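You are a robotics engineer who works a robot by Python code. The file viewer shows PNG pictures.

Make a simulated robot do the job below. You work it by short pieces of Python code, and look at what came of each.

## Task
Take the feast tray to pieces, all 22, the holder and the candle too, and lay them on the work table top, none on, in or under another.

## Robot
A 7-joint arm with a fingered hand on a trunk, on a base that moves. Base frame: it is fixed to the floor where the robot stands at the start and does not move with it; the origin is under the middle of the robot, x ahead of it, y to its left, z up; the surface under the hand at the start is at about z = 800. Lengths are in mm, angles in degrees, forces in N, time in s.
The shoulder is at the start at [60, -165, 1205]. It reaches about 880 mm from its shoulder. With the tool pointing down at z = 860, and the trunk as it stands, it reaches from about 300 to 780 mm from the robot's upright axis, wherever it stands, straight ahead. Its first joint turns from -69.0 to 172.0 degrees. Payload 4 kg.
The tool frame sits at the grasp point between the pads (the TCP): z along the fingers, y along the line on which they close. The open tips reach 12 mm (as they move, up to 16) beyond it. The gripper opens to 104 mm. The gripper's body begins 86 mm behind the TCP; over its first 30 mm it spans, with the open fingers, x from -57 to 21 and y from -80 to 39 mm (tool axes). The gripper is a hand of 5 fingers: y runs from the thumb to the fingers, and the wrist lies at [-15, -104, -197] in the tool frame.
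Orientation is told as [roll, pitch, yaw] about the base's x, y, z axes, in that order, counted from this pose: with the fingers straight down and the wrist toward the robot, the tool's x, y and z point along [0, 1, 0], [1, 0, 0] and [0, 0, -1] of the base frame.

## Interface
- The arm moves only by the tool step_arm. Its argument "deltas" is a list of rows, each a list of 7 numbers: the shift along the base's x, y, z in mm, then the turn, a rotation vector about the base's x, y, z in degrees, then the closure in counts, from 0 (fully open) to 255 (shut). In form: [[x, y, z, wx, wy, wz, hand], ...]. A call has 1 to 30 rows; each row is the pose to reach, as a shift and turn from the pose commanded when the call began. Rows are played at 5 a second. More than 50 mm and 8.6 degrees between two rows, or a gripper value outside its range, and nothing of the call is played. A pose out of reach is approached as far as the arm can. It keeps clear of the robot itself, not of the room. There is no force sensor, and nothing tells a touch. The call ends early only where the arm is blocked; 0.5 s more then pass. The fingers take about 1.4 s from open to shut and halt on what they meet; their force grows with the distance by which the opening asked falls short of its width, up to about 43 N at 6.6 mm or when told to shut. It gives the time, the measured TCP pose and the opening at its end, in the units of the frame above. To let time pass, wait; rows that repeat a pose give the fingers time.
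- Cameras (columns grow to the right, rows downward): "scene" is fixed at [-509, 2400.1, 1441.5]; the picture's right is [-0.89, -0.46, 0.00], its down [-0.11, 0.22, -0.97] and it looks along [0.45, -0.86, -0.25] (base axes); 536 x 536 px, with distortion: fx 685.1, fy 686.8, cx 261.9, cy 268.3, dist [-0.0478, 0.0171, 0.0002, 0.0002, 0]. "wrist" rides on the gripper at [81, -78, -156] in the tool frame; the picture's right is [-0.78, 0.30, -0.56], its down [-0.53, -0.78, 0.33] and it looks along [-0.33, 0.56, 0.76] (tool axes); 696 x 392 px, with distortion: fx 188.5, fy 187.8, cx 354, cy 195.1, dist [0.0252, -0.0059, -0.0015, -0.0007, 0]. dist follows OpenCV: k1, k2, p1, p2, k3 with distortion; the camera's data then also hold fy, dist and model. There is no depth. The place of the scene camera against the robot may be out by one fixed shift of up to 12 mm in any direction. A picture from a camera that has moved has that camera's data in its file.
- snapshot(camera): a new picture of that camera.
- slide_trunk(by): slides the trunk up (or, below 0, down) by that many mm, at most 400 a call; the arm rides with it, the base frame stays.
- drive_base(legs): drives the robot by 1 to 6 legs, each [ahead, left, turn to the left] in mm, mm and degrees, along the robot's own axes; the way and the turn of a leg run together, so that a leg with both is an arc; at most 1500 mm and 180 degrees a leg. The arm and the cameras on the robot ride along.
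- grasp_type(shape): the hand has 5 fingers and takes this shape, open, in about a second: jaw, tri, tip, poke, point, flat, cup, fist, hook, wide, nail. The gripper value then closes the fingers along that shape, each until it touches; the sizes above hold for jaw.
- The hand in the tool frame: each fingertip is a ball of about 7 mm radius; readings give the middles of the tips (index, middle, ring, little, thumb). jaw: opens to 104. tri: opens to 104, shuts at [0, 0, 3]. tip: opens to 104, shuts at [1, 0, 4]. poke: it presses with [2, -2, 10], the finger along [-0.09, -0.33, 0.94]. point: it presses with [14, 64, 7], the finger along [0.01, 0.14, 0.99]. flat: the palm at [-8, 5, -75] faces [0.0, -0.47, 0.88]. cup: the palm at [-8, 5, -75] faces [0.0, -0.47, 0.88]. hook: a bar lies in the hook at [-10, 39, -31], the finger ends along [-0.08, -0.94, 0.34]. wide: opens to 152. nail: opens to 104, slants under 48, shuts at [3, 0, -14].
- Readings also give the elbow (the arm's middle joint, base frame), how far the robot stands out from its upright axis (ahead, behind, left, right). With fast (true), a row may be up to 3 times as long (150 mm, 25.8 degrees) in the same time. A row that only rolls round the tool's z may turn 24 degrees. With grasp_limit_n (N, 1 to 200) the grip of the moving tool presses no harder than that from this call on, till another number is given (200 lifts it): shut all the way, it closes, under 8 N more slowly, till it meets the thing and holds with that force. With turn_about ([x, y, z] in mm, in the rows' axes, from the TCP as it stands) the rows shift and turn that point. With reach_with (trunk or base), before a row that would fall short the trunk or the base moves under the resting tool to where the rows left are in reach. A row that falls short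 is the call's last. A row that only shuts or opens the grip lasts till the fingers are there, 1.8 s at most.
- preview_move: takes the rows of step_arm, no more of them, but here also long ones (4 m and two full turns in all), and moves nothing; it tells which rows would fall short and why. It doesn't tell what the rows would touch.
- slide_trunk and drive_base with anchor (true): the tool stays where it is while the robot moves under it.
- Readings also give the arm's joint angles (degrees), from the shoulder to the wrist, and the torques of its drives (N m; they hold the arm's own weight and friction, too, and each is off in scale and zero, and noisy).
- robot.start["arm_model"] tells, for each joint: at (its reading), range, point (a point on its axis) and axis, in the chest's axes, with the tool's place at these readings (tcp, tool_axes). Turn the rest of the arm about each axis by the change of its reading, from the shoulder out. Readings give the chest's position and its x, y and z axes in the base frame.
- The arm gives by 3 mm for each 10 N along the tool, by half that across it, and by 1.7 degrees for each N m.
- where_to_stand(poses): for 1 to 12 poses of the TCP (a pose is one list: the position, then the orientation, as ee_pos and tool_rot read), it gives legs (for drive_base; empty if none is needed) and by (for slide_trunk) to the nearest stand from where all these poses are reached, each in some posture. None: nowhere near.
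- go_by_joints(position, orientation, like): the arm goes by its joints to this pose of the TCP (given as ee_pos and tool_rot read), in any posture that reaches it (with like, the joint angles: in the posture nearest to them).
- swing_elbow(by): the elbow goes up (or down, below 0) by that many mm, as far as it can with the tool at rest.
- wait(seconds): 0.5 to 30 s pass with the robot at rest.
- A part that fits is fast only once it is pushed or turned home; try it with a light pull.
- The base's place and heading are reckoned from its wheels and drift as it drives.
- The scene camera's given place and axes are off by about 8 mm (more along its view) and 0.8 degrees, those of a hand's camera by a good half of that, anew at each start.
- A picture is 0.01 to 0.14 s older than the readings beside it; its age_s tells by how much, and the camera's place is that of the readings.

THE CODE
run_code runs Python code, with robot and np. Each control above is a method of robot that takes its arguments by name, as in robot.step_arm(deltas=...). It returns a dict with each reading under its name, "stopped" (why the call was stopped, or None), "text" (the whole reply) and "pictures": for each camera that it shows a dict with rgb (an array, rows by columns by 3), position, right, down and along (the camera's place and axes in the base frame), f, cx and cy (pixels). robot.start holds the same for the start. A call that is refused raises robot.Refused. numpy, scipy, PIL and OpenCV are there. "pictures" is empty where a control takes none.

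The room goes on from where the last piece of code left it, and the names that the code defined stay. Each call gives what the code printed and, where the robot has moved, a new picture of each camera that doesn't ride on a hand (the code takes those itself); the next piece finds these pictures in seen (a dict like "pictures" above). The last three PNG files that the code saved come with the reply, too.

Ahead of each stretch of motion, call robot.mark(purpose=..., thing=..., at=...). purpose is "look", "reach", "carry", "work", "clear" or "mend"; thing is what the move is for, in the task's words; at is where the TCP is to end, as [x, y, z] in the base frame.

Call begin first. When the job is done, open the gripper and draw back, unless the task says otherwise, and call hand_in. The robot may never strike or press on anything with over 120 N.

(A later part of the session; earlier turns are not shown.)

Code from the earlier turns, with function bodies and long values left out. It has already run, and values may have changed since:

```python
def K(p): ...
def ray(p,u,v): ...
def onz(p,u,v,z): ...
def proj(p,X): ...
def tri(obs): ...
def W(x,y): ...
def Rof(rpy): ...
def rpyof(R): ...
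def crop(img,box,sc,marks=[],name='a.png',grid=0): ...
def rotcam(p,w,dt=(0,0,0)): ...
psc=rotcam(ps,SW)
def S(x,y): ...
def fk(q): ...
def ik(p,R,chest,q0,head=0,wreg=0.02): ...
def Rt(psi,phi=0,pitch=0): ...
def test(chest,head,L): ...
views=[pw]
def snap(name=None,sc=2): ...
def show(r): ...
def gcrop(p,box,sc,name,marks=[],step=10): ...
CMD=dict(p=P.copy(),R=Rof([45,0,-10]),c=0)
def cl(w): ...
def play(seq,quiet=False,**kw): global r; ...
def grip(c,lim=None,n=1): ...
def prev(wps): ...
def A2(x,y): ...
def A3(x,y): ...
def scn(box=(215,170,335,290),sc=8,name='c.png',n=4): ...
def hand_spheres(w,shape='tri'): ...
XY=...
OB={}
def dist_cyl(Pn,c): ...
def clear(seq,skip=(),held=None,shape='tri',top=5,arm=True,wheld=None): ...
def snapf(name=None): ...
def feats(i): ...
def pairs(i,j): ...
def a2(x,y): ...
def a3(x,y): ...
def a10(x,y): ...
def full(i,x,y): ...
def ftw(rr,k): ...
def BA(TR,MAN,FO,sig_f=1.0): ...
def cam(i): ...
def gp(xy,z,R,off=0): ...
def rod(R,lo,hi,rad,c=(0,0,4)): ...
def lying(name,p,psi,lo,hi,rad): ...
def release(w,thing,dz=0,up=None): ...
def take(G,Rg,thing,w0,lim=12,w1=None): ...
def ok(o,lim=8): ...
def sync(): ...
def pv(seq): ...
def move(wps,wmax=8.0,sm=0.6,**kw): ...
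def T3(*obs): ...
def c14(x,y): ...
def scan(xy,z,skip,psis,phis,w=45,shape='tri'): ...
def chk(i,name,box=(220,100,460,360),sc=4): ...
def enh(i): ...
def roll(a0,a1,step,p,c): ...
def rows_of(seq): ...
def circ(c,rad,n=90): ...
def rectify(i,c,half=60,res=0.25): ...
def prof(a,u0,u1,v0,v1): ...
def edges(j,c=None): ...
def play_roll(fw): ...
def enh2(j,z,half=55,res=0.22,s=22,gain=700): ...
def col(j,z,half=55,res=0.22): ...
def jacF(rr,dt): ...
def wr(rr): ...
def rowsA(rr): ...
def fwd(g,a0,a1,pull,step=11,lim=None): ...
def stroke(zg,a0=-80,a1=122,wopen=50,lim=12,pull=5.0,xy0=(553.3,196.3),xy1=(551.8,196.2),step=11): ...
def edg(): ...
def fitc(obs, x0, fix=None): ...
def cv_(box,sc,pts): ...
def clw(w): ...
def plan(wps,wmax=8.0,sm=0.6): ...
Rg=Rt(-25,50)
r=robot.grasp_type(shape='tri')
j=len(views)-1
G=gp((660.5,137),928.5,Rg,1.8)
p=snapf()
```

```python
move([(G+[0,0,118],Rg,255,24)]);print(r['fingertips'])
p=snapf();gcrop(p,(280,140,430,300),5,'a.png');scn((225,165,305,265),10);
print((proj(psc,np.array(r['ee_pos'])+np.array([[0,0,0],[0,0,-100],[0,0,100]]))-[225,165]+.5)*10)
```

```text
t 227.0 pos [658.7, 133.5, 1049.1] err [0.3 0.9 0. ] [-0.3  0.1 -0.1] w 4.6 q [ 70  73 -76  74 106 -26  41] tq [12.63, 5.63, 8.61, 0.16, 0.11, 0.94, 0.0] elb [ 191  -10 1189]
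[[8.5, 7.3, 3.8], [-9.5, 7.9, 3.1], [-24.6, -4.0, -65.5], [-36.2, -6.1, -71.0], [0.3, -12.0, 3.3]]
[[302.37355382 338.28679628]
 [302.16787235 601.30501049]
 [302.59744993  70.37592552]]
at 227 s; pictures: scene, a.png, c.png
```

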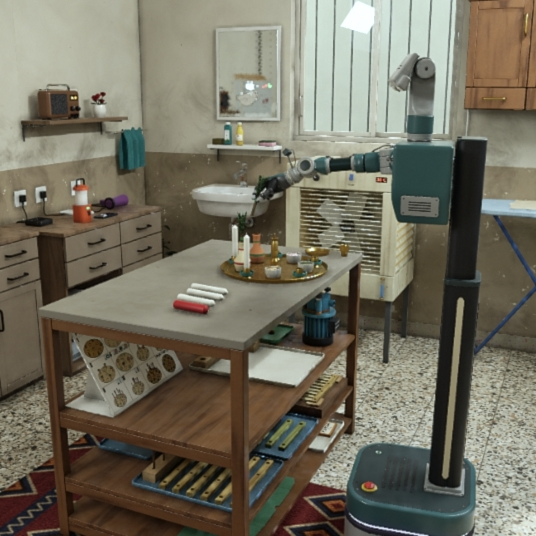

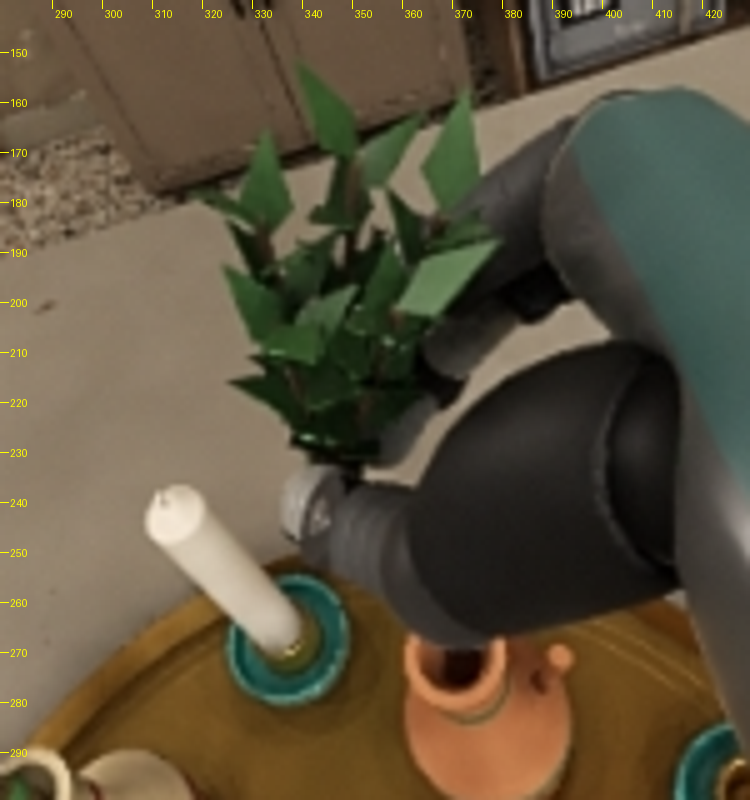

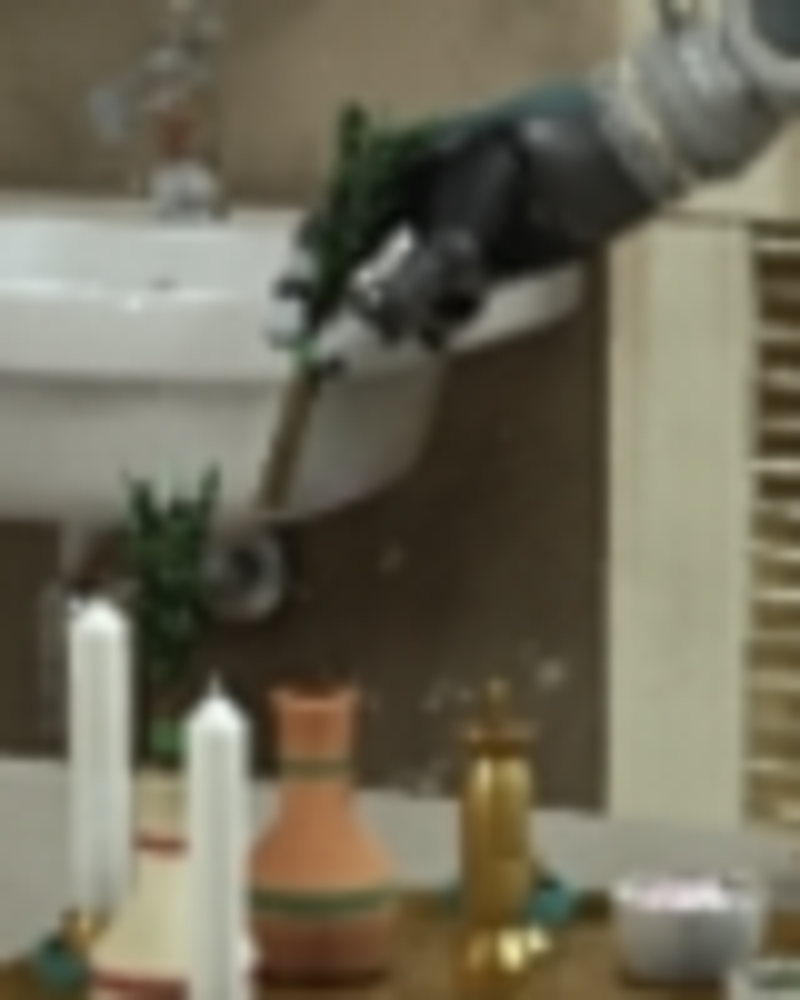

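```python
del OB['sp2']
def sprig_held(ang):
    u=np.array([np.sin(np.radians(ang)),0,-np.cos(np.radians(ang))]);c=np.array([0,0,4.])
    return np.array([[*(c+u*s),rad] for s,rad in [(-64,6),(-50,6),(-35,6),(-20,6),(0,6),(30,10),(50,16),(70,22),(85,22)]])
Rp=Rt(95,-49);PL=np.array([440,858,818.5])
wps=[([560,200,1075],Rt(-5,35),255,45),([460,450,1050],Rt(40,0),255,48),([440,740,940],Rt(85,-40),255,48),(PL+[0,-5,45],Rp,255,42),(PL+[0,0,10],Rp,255,20),(PL+[0,0,3],Rp,255,7)]
ok(clear(plan(wps),held=sprig_held(32),wheld=8,top=6))
robot.mark(purpose='carry',thing='myrtle sprig',at=PL.tolist())
move(wps);print(r['fingertips'])
p=snapf();gcrop(p,(260,120,440,320),5,'a.png');scn((150,260,260,345),10);
```

```text
25 rows [('table', (2, 24)), ('red', (52, 19)), ('stem', (64, 3)), ('cE', (66, 0)), ('cA', (68, 7)), ('sp1', (70, 2))] jm 9
t 233.0 pos [440.7, 859.5, 821.7] err [0.7 1.5 0.2] [ 0.1 -0.4  0.1] w 3.3 q [ 55 -13 -92  56   3 -36   6] tq [16.07, -6.65, 5.99, 3.2, -0.44, 0.47, 0.04] elb [ 269  427 1041]
[[8.5, 7.3, 3.8], [-9.2, 9.3, 4.1], [-24.6, -4.0, -65.5], [-36.2, -6.1, -71.0], [-1.0, -12.3, 3.1]]
at 233 s; pictures: scene, a.png, c.png
```

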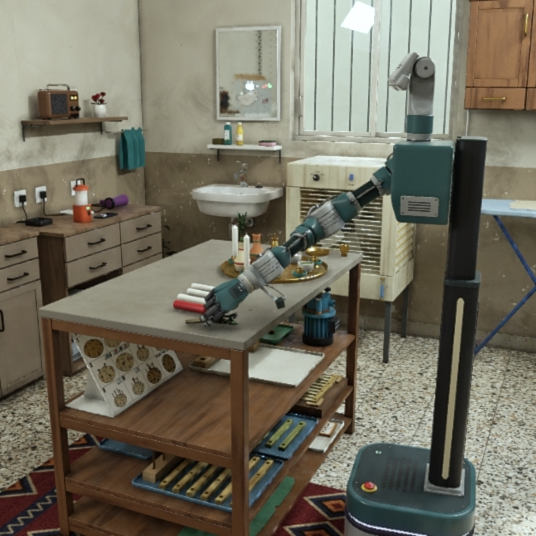

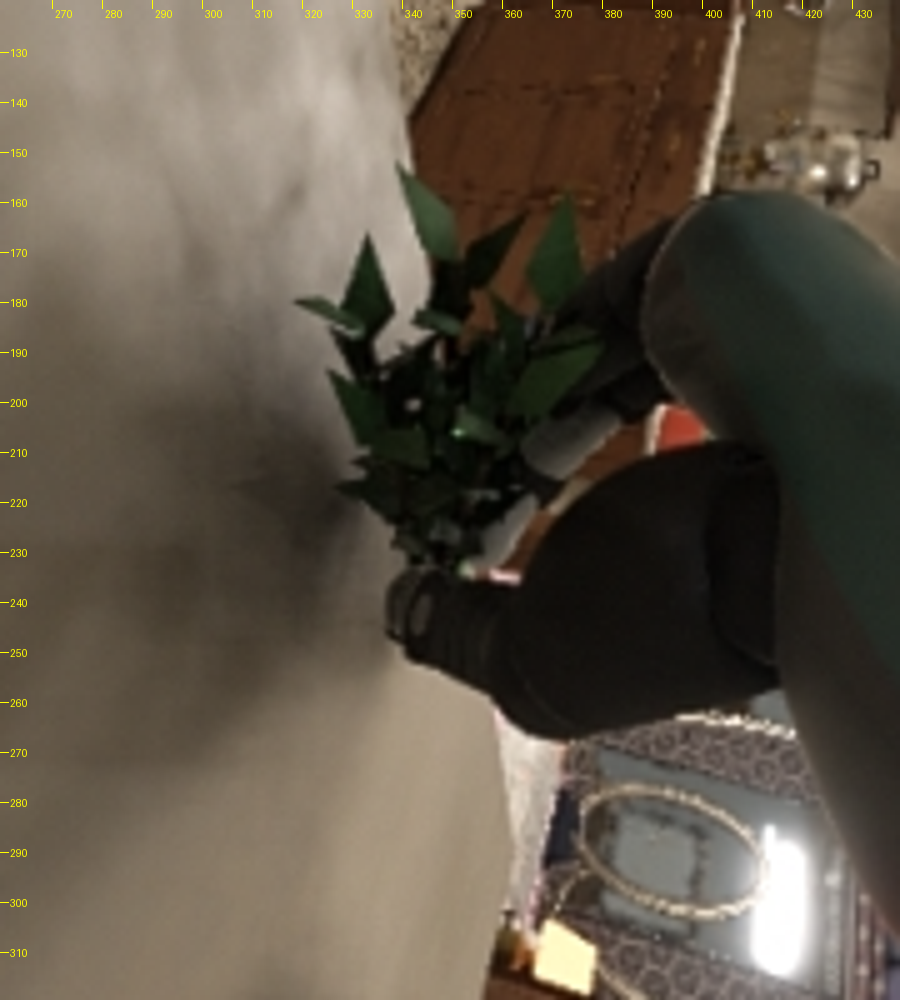

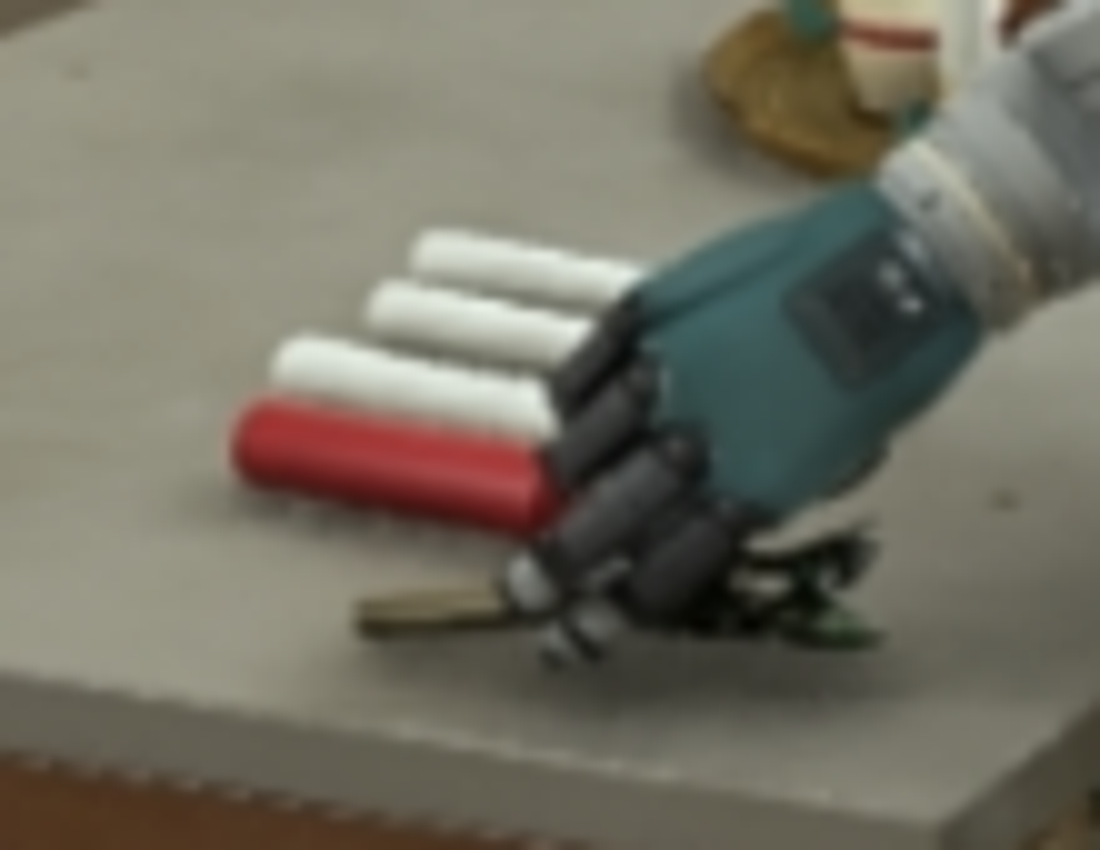

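```python
release(38,'myrtle sprig',-3.5)
OB['sprig2']=[(440+s*np.cos(np.radians(185)),858+s*np.sin(np.radians(185)),rad,800,800+2*rad) for s,rad in [(-64,6),(-45,6),(-25,6),(0,7),(30,10),(50,16),(70,22),(85,22)]]
OB['stem']=[(*XY['c'],12,800,924),(*XY['c'],17,915,924),(*XY['c'],4,800,940),(*XY['c'],16,800,845),(*XY['c'],27,800,820)]
scan(XY['v1'],928.5,['sp1','v1'],[-35,-28,-20,-12],[45,50],w=34)
```

```text
t 234.9 pos [440.3, 859.0, 816.8] err [ 0.3  1.  -1.2] [ 0.1 -0.4  0.1] w 37.9 q [ 55 -13 -92  55   3 -35   6] tq [15.55, -5.8, 5.63, 3.33, -0.53, 0.41, 0.07] elb [ 271  430 1038]
-35 45 [(26, 'cE'), (26, 'stem')] [ 34  53 -38  91  30 -43  96] 0.0 [ 192.   56. 1057.]
-28 45 [(22, 'cE'), (29, 'stem')] [ 39  57 -46  88  42 -35  87] 0.0 [ 198.   44. 1081.]
-20 45 [(18, 'cE'), (35, 'stem')] [ 48  60 -59  83  61 -27  72] 0.0 [ 208.   36. 1112.]
-12 45 [(14, 'cE'), (40, 'stem')] [ 54  60 -65  77  87 -24  44] 0.0 [ 218.   38. 1125.]
-35 50 [(17, 'stem'), (26, 'cE')] [ 26  48 -26  91  29 -41  90] 0.0 [ 175.   71. 1023.]
-28 50 [(19, 'stem'), (22, 'cE')] [ 33  55 -38  87  43 -32  85] 0.0 [ 186.   47. 1062.]
-20 50 [(18, 'cE'), (26, 'stem')] [ 46  60 -58  82  66 -21  69] 0.0 [ 203.   33. 1109.]
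-12 50 [(13, 'cE'), (32, 'stem')] [ 49  59 -59  76  97 -23  34] 0.0 [ 211.   39. 1110.]
at 235 s; pictures: scene
```

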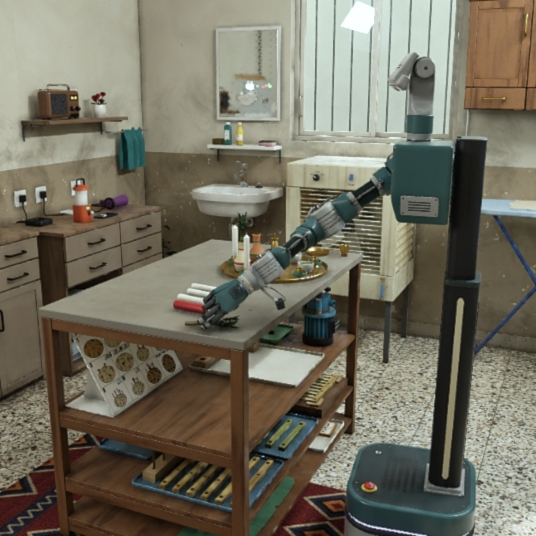

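```python
Rg=Rt(-24,50);G=gp(XY['v1'],928.5,Rg,2.5);hz=Rg[:,2]*[1,1,0];hz/=np.linalg.norm(hz)
wps=[(PL+[0,-3,55],Rp,None,25),([450,680,970],Rt(70,-30),None,48),([490,380,1040],Rt(20,10),None,48),([570,235,1015],Rt(-15,40),None,45),(G-hz*42+[0,0,32],Rg,None,35),(G-hz*26+[0,0,6],Rg,None,20)]
ok(clear(plan(wps),skip=['sprig2'],top=6),5)
robot.mark(purpose='reach',thing='myrtle sprig',at=G.round().tolist())
move(wps)
p=snapf('b.png');j=len(views)-1;gcrop(cam(j),(270,130,430,300),6,'a.png',proj(cam(j),[[*XY['v1'],909.5],[*XY['v1'],921],[*XY['A'],962],[*XY['E'],962]]));scn((150,190,360,345),6);
```

```text
25 rows [('sp1', (10, 24)), ('table', (11, 0)), ('v1', (25, 24)), ('stem', (25, 24)), ('cE', (26, 24)), ('v2', (36, 24))] jm 10
t 241.0 pos [631.5, 251.0, 937.1] err [0. 0. 0.] [-0.3  0.3 -0.1] w 38.0 q [ 24  52 -23  85  57 -34  61] tq [12.79, 11.11, 7.19, 4.13, -0.02, 1.12, -0.02] elb [ 178   46 1037]
at 241 s; pictures: scene, b.png, a.png, c.png
```

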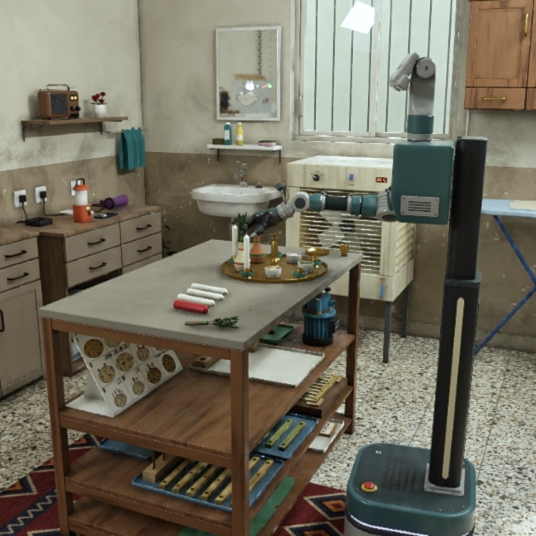

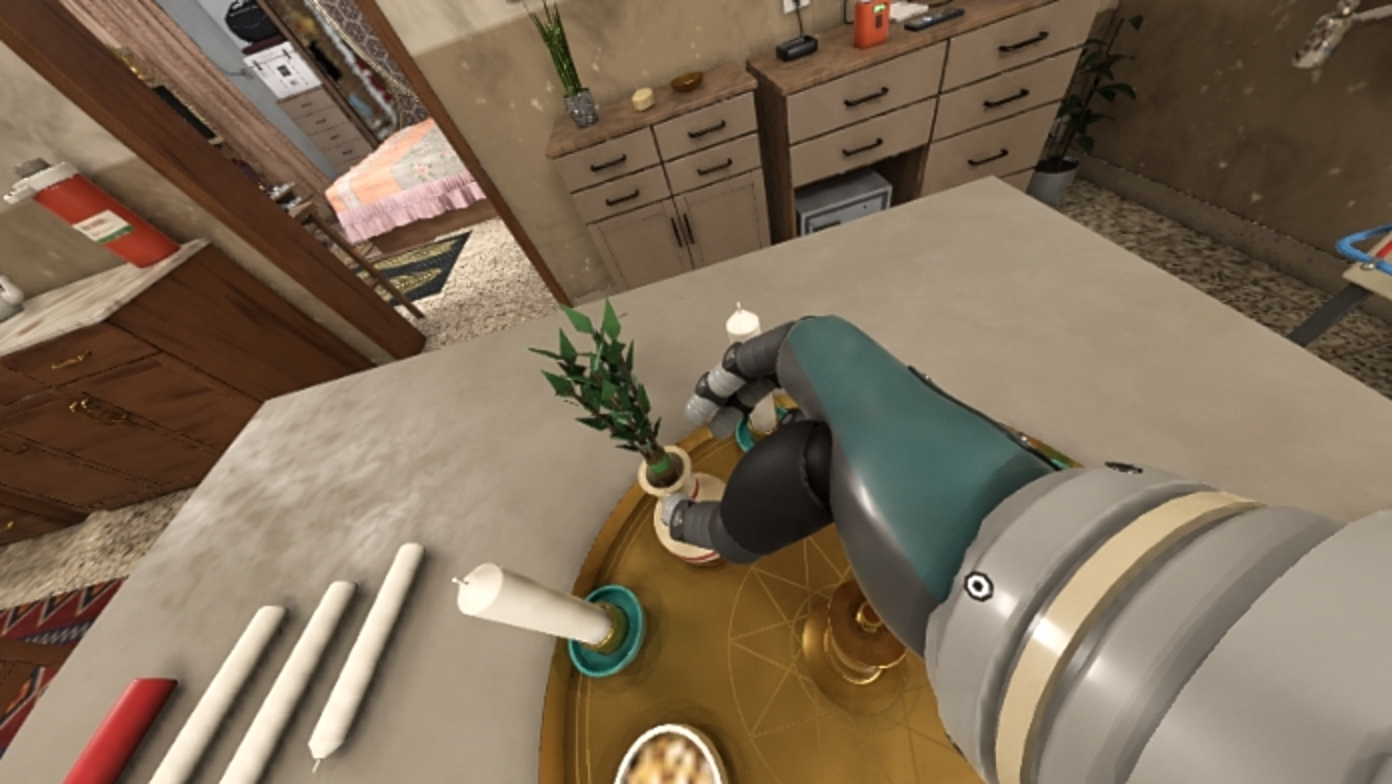

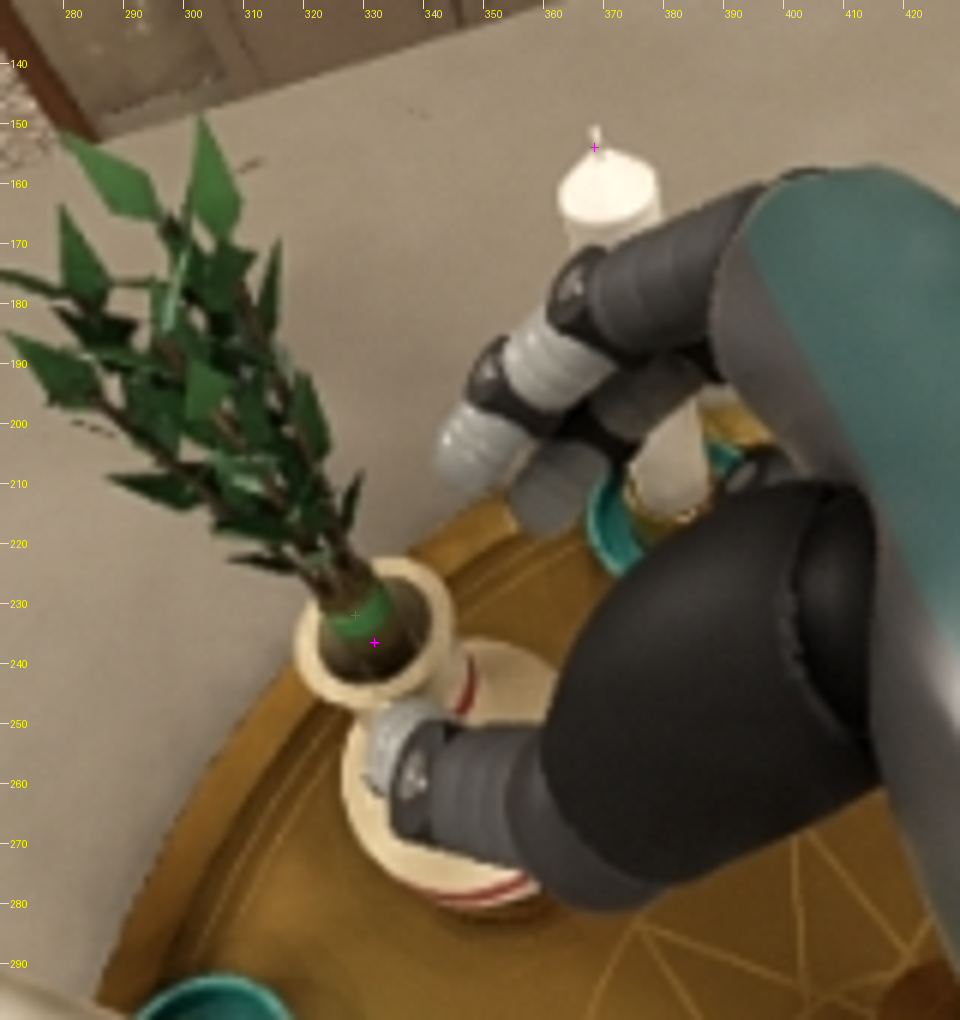

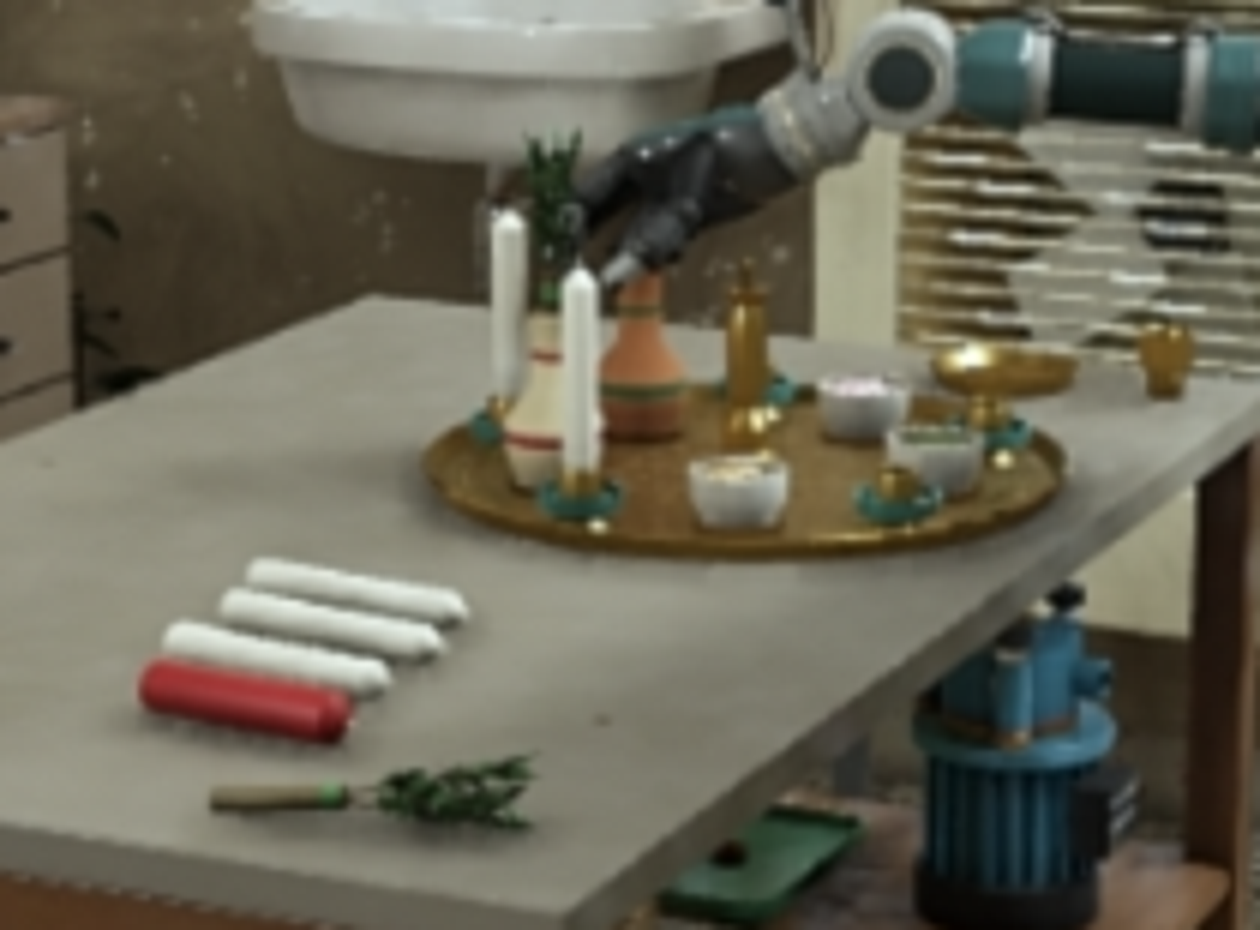

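```python
for x,y,z in [(212,797,806),(335,795,808),(525,793,815),(345,725,815)]: print(onz(psc,150+(x+.5)/6-.5,190+(y+.5)/6-.5,z).round())
move([(G,Rg,cl(32),14)],quiet=True)
grip(255,7);print(r['fingertips'])
assert 3<r['width']<12
del OB['sp1']
robot.mark(purpose='carry',thing='myrtle sprig',at=[418,795,818])
move([(G+[0,0,8],Rg,255,7),(G+[0,0,60],Rg,255,18),(G+[0,0,105],Rg,255,30)]);print(r['fingertips'])
p=snapf();gcrop(p,(280,140,430,300),5,'a.png');scn((210,165,290,265),10);
```

```text
[508. 857. 806.]
[455. 832. 808.]
[367. 807. 815.]
[494. 758. 815.]
t 243.6 pos [643.8, 274.4, 929.5] err [ 1.8 -0.3 -1.6] [-0.4  0.3  0. ] w 7.2 q [ 27  48 -24  84  53 -36  63] tq [13.26, 9.52, 7.2, 4.86, -0.09, 1.14, 0.02] elb [ 190   63 1027]
[[8.7, 12.9, 3.9], [-8.1, 10.7, 3.8], [-25.5, -6.8, -59.7], [-36.5, -8.4, -64.8], [0.1, -10.4, 3.2]]
t 245.5 pos [643.4, 274.3, 1034.6] err [ 1.4 -0.4 -1.5] [-0.4  0.4  0. ] w 6.5 q [ 34  52 -21  91  54 -49  67] tq [13.21, 8.95, 7.38, 3.47, -0.04, 1.19, -0.08] elb [ 207   50 1059]
[[8.1, 11.7, 4.2], [-8.1, 10.7, 3.8], [-25.2, -5.3, -65.8], [-37.0, -4.7, -71.0], [0.1, -10.4, 3.2]]
at 246 s; pictures: scene, a.png, c.png
```

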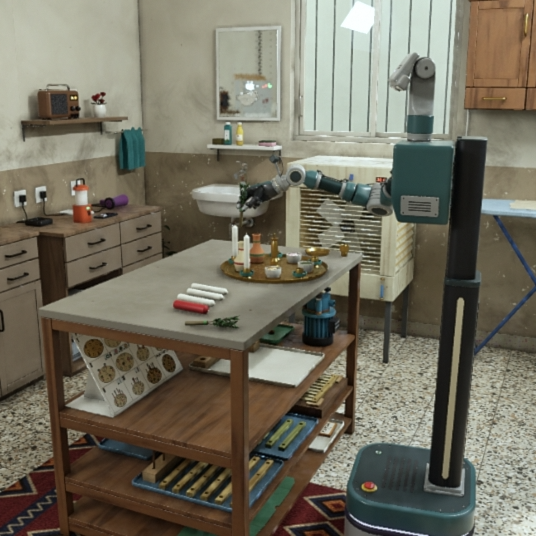

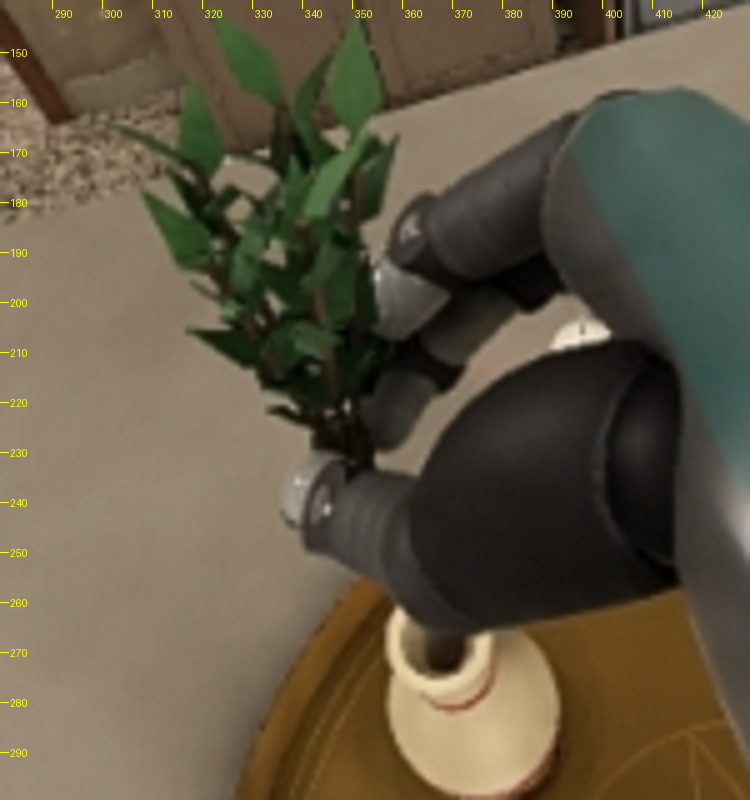

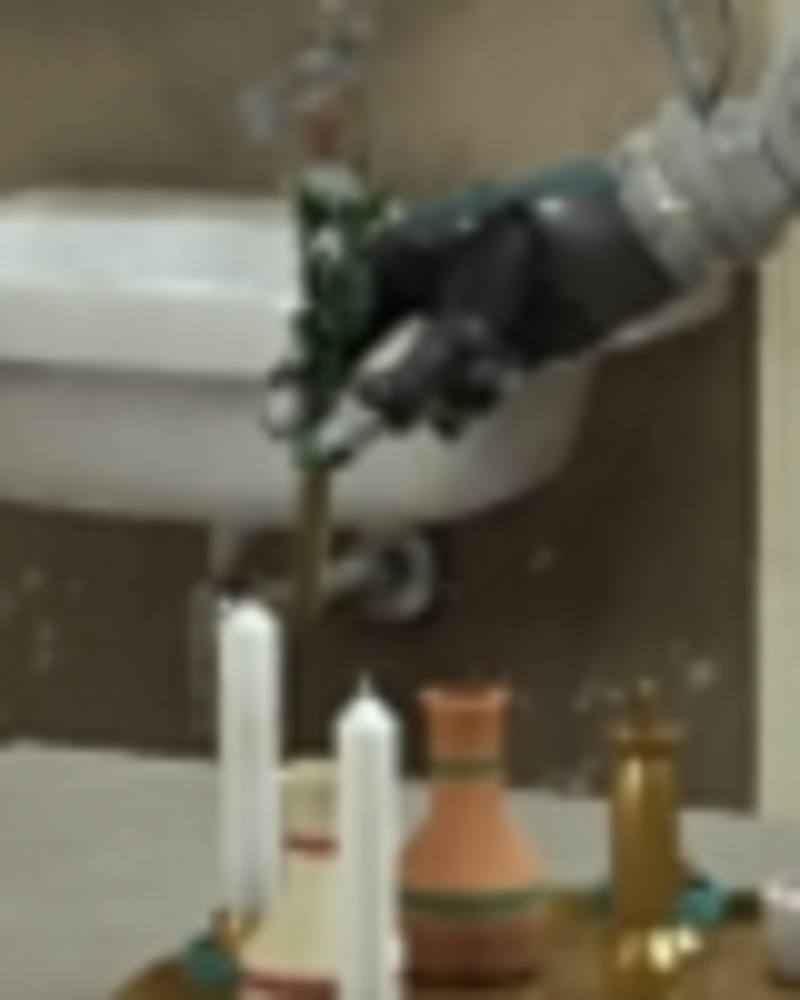

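```python
OB['sprig2']=[(*(np.array([510,867])+(np.array([360,812])-np.array([510,867]))*s),rad,800,800+2*rad) for s,rad in [(0,6),(.12,6),(.25,6),(.38,7),(.5,10),(.65,16),(.8,22),(.92,22)]]
Rp=Rt(68,-42);PL=np.array([415,668,817.])
wps=[([570,330,1085],Rt(-5,35),255,40),([460,500,1030],Rt(35,-5),255,48),(PL+[0,-15,75],Rt(65,-38),255,45),(PL+[0,0,12],Rp,255,28),(PL,Rp,255,6)]
ok(clear(plan(wps),held=sprig_held(43),wheld=8,top=6))
robot.mark(purpose='carry',thing='myrtle sprig',at=PL.tolist())
move(wps);print(r['fingertips'])
p=snapf();gcrop(p,(260,120,440,320),5,'a.png');scn((160,260,280,345),9);
```

```text
22 rows [('table', (-3, 21)), ('wD', (34, 19)), ('wC', (38, 21)), ('cA', (45, 2)), ('v1', (59, 0)), ('sprig2', (70, 21))] jm 28
t 250.3 pos [415.8, 667.2, 817.6] err [ 0.8 -0.8  0.6] [ 0.1 -0.4 -0.1] w 7.9 q [ 53  10 -95  93  -1 -70  30] tq [12.81, -2.88, 6.09, 2.94, -0.58, 0.31, 0.17] elb [ 297  295 1023]
[[8.4, 11.8, 2.7], [-9.1, 10.2, 2.6], [-24.9, -4.0, -65.6], [-37.0, -4.7, -71.0], [-1.4, -10.6, 3.0]]
at 250 s; pictures: scene, a.png, c.png
```

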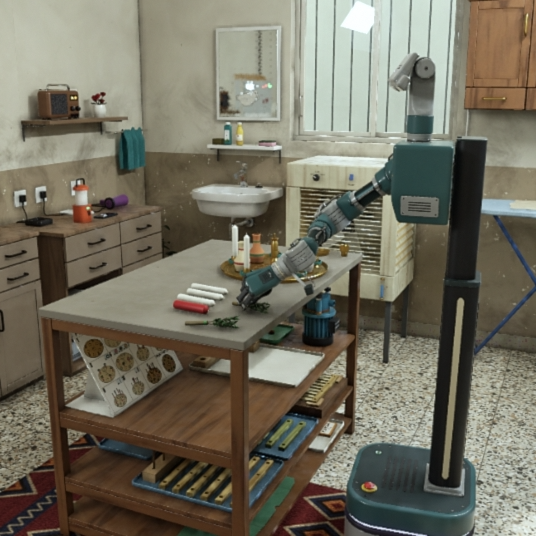

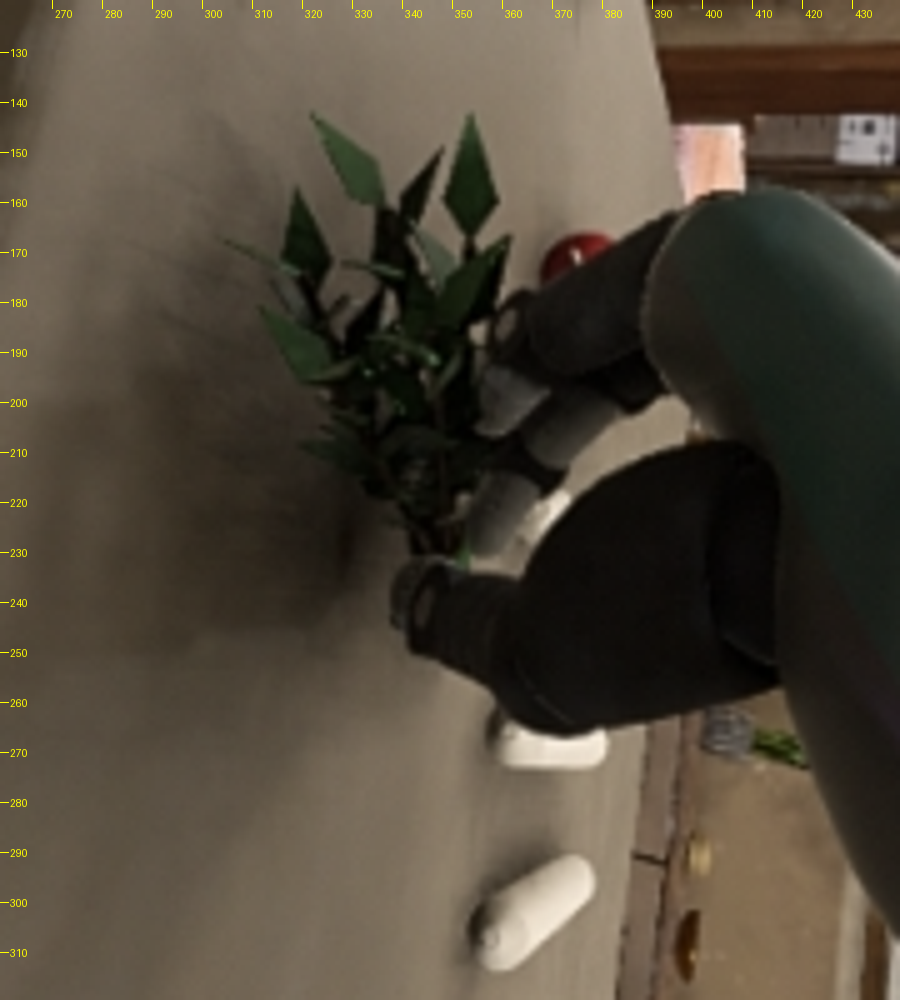

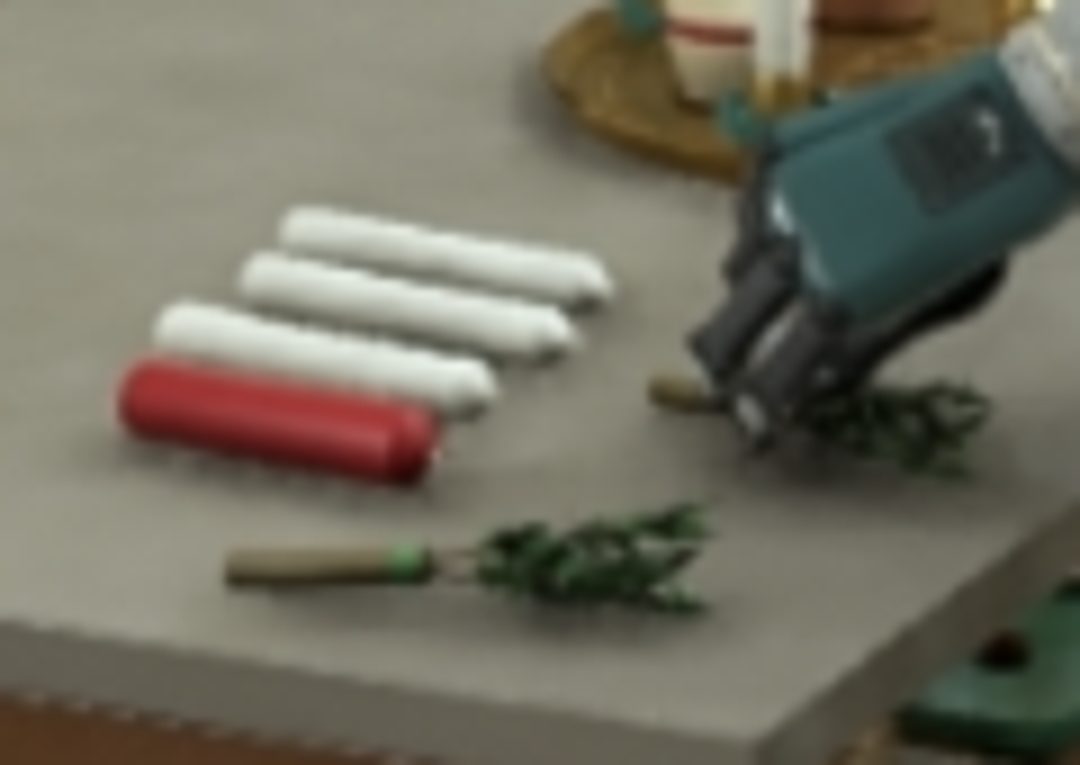

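```python
release(36,'myrtle sprig',-1.5)
OB['sprig1']=[(415+s*np.cos(np.radians(158)),668+s*np.sin(np.radians(158)),rad,800,800+2*rad) for s,rad in [(-64,6),(-45,6),(-25,6),(0,7),(30,10),(50,16),(70,22),(85,22)]]
Rg=Rt(-25,43);G=gp(XY['A'],912,Rg,2.0)
wps=[(PL+[0,-3,55],Rp,None,25),([470,520,990],Rt(35,-10),cl(46),48),([555,385,1025],Rt(-10,28),None,45),(G+[0,0,80],Rg,None,35),(G+[0,0,25],Rg,None,32),(G,Rg,cl(38),20)]
ok(clear(plan(wps[:4]),skip=['sprig1']));ok(clear(plan(wps),skip=['sprig1','cA']))
robot.mark(purpose='reach',thing='white candle',at=G.round().tolist())
move(wps);grip(255,12);print(r['fingertips'])
p=snapf();gcrop(p,(280,140,420,320),5,'a.png');scn((160,190,340,340),6)
assert 12<r['width']<22
del OB['cA']
Rp=Rt(85,-46);PL=np.array([598,500,817.])
wps=[(G+[0,0,12],Rg,255,10),(G+[0,0,50],Rg,255,22),([570,400,985],Rt(5,25),255,40),([570,470,950],Rt(55,-18),255,48),(PL+[-5,-3,55],Rp,255,45),(PL+[0,0,10],Rp,255,22),(PL,Rp,255,8)]
o=clear(plan(wps),skip=['sA'],held=rod(Rg,-98,45,10),wheld=16,top=7)
```

```text
t 252.2 pos [417.6, 666.5, 816.8] err [ 2.6 -1.5  1.3] [ 0.3 -0.6 -0.1] w 42.0 q [ 53  10 -95  93  -2 -69  30] tq [12.26, -2.55, 5.21, 2.6, -0.15, 0.23, 0.11] elb [ 297  295 1023]
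20 rows [('table', (8, 0)), ('cA', (22, 19)), ('wC', (61, 0)), ('sprig2', (69, 0)), ('red', (70, 0))] jm 32
23 rows [('table', (9, 0)), ('v1', (25, 22)), ('stem', (38, 22)), ('wC', (61, 0)), ('sA', (64, 22))] jm 32
t 257.4 pos [585.7, 348.0, 913.4] err [ 2.7 -0.2 -1.5] [-0.2 -0.   0.1] w 39.1 q [ 24  46 -30 100  28 -47  86] tq [12.03, 7.87, 7.18, 4.6, -0.41, 0.78, 0.01] elb [ 179   67 1014]
t 259.4 pos [586.1, 347.7, 913.1] err [ 3.1 -0.5 -1.8] [-0.3  0.  -0. ] w 16.8 q [ 24  46 -30 100  28 -48  86] tq [11.97, 7.09, 6.84, 5.36, -0.22, 1.01, 0.02] elb [ 180   70 1012]
[[9.6, 14.1, 4.7], [-7.9, 12.7, 2.8], [-24.7, -6.3, -61.3], [-36.4, -7.3, -66.5], [-0.8, -14.9, 2.7]]
26 rows [('table', (0, 25)), ('wB', (9, 25)), ('v1', (32, 0)), ('stem', (40, 0)), ('nuts', (52, 1)), ('wD', (61, 25)), ('cE', (114, 1))] jm 39
at 259 s; pictures: scene, a.png, c.png
```

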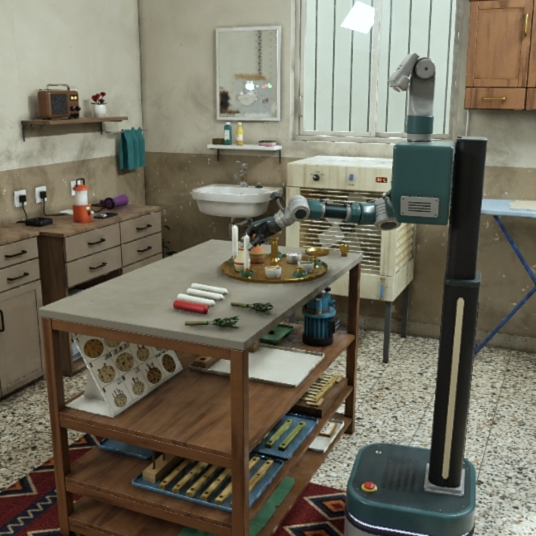

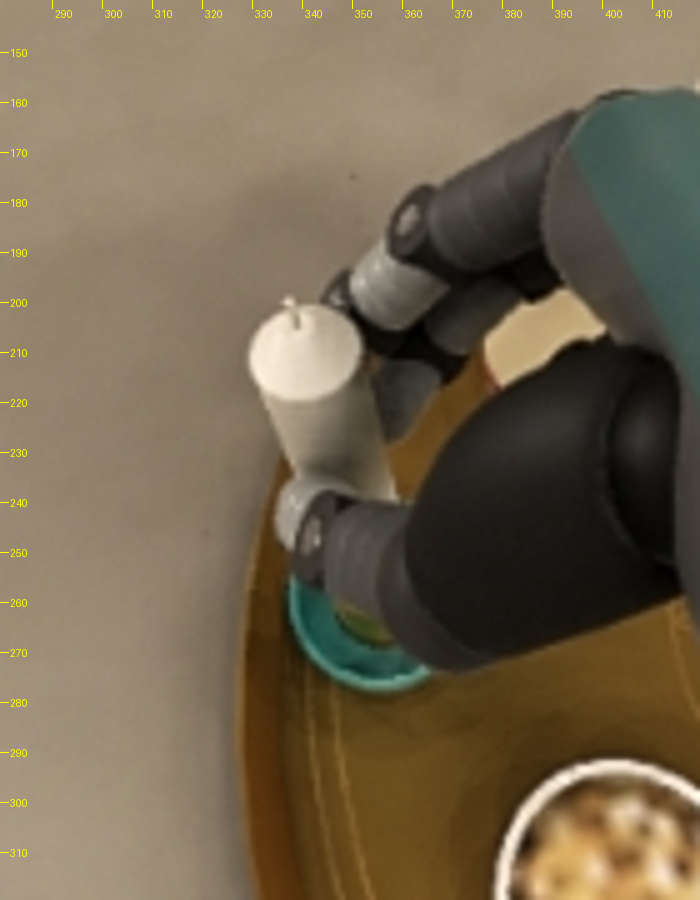

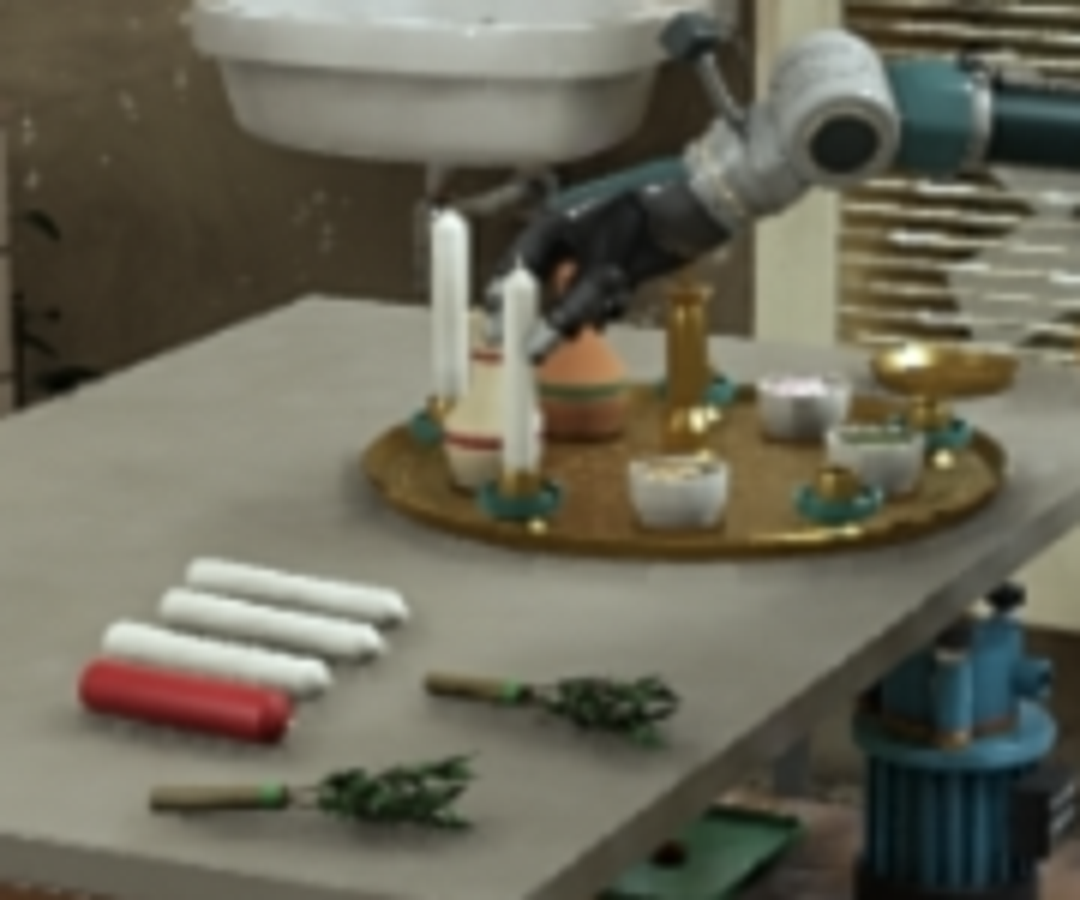

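```python
jj=len(views)-4;print(views[jj]['position'],onz(cam(jj),323/2,745/2,810).round(),onz(cam(jj),410/2,552/2,810).round())
robot.mark(purpose='carry',thing='white candle',at=PL.tolist())
yb=onz(cam(jj),323/2,745/2,810)[1]
if 530<yb<560: 
    d=np.array([0,yb-563,0]);PL=PL+d;wps=wps[:4]+[(w[0]+d,)+w[1:] for w in wps[4:]]
move(wps);print(r['fingertips'])
p=snapf();gcrop(p,(280,140,420,320),5,'a.png');scn((160,190,340,340),6);
scan(XY['E'],918,['cE'],[-30,-20,-10,0],[35,42],w=40)
```

```text
[ 534.7  222.5 1099. ] [552. 562. 810.] [680. 552. 810.]
t 265.1 pos [598.4, 499.1, 817.8] err [ 0.4 -0.9  0.8] [ 0.1 -0.4 -0.2] w 15.5 q [ 49  34 -73  80  28 -24 -24] tq [15.33, 2.93, 6.72, 2.73, -0.1, 0.66, 0.07] elb [ 277  154 1036]
[[9.7, 12.7, 4.2], [-9.2, 13.2, 2.5], [-24.9, -4.9, -64.7], [-37.6, -6.4, -70.8], [0.6, -15.0, 2.0]]
-30 35 [(18, 'v2'), (44, 'v1')] [ 58  52 -62  65  57 -36  69] 0.0 [ 250.   71. 1117.]
-20 35 [(23, 'v2'), (47, 'v1')] [ 60  52 -64  58  79 -33  42] 0.0 [ 257.   75. 1123.]
-10 35 [(28, 'v2'), (50, 'v1')] [ 59  47 -55  48  93 -40  15] 0.0 [ 267.   94. 1112.]
0 35 [(34, 'v2'), (54, 'v1')] [ 62  41 -46  33  98 -52  -8] 0.0 [ 290.  127. 1112.]
-30 42 [(12, 'v2'), (44, 'v1')] [ 54  53 -60  65  62 -29  68] 0.0 [ 240.   65. 1109.]
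-20 42 [(16, 'v2'), (47, 'v1')] [ 56  52 -59  57  89 -30  34] 0.0 [ 249.   73. 1110.]
-10 42 [(20, 'v2'), (50, 'v1')] [ 55  46 -47  45  99 -42   7] 0.0 [ 264.   99. 1097.]
0 42 [(28, 'v2'), (54, 'v1')] [ 62  37 -39  24 102 -56 -16] 0.1 [ 299.  142. 1111.]
at 265 s; pictures: scene, a.png, c.png
```

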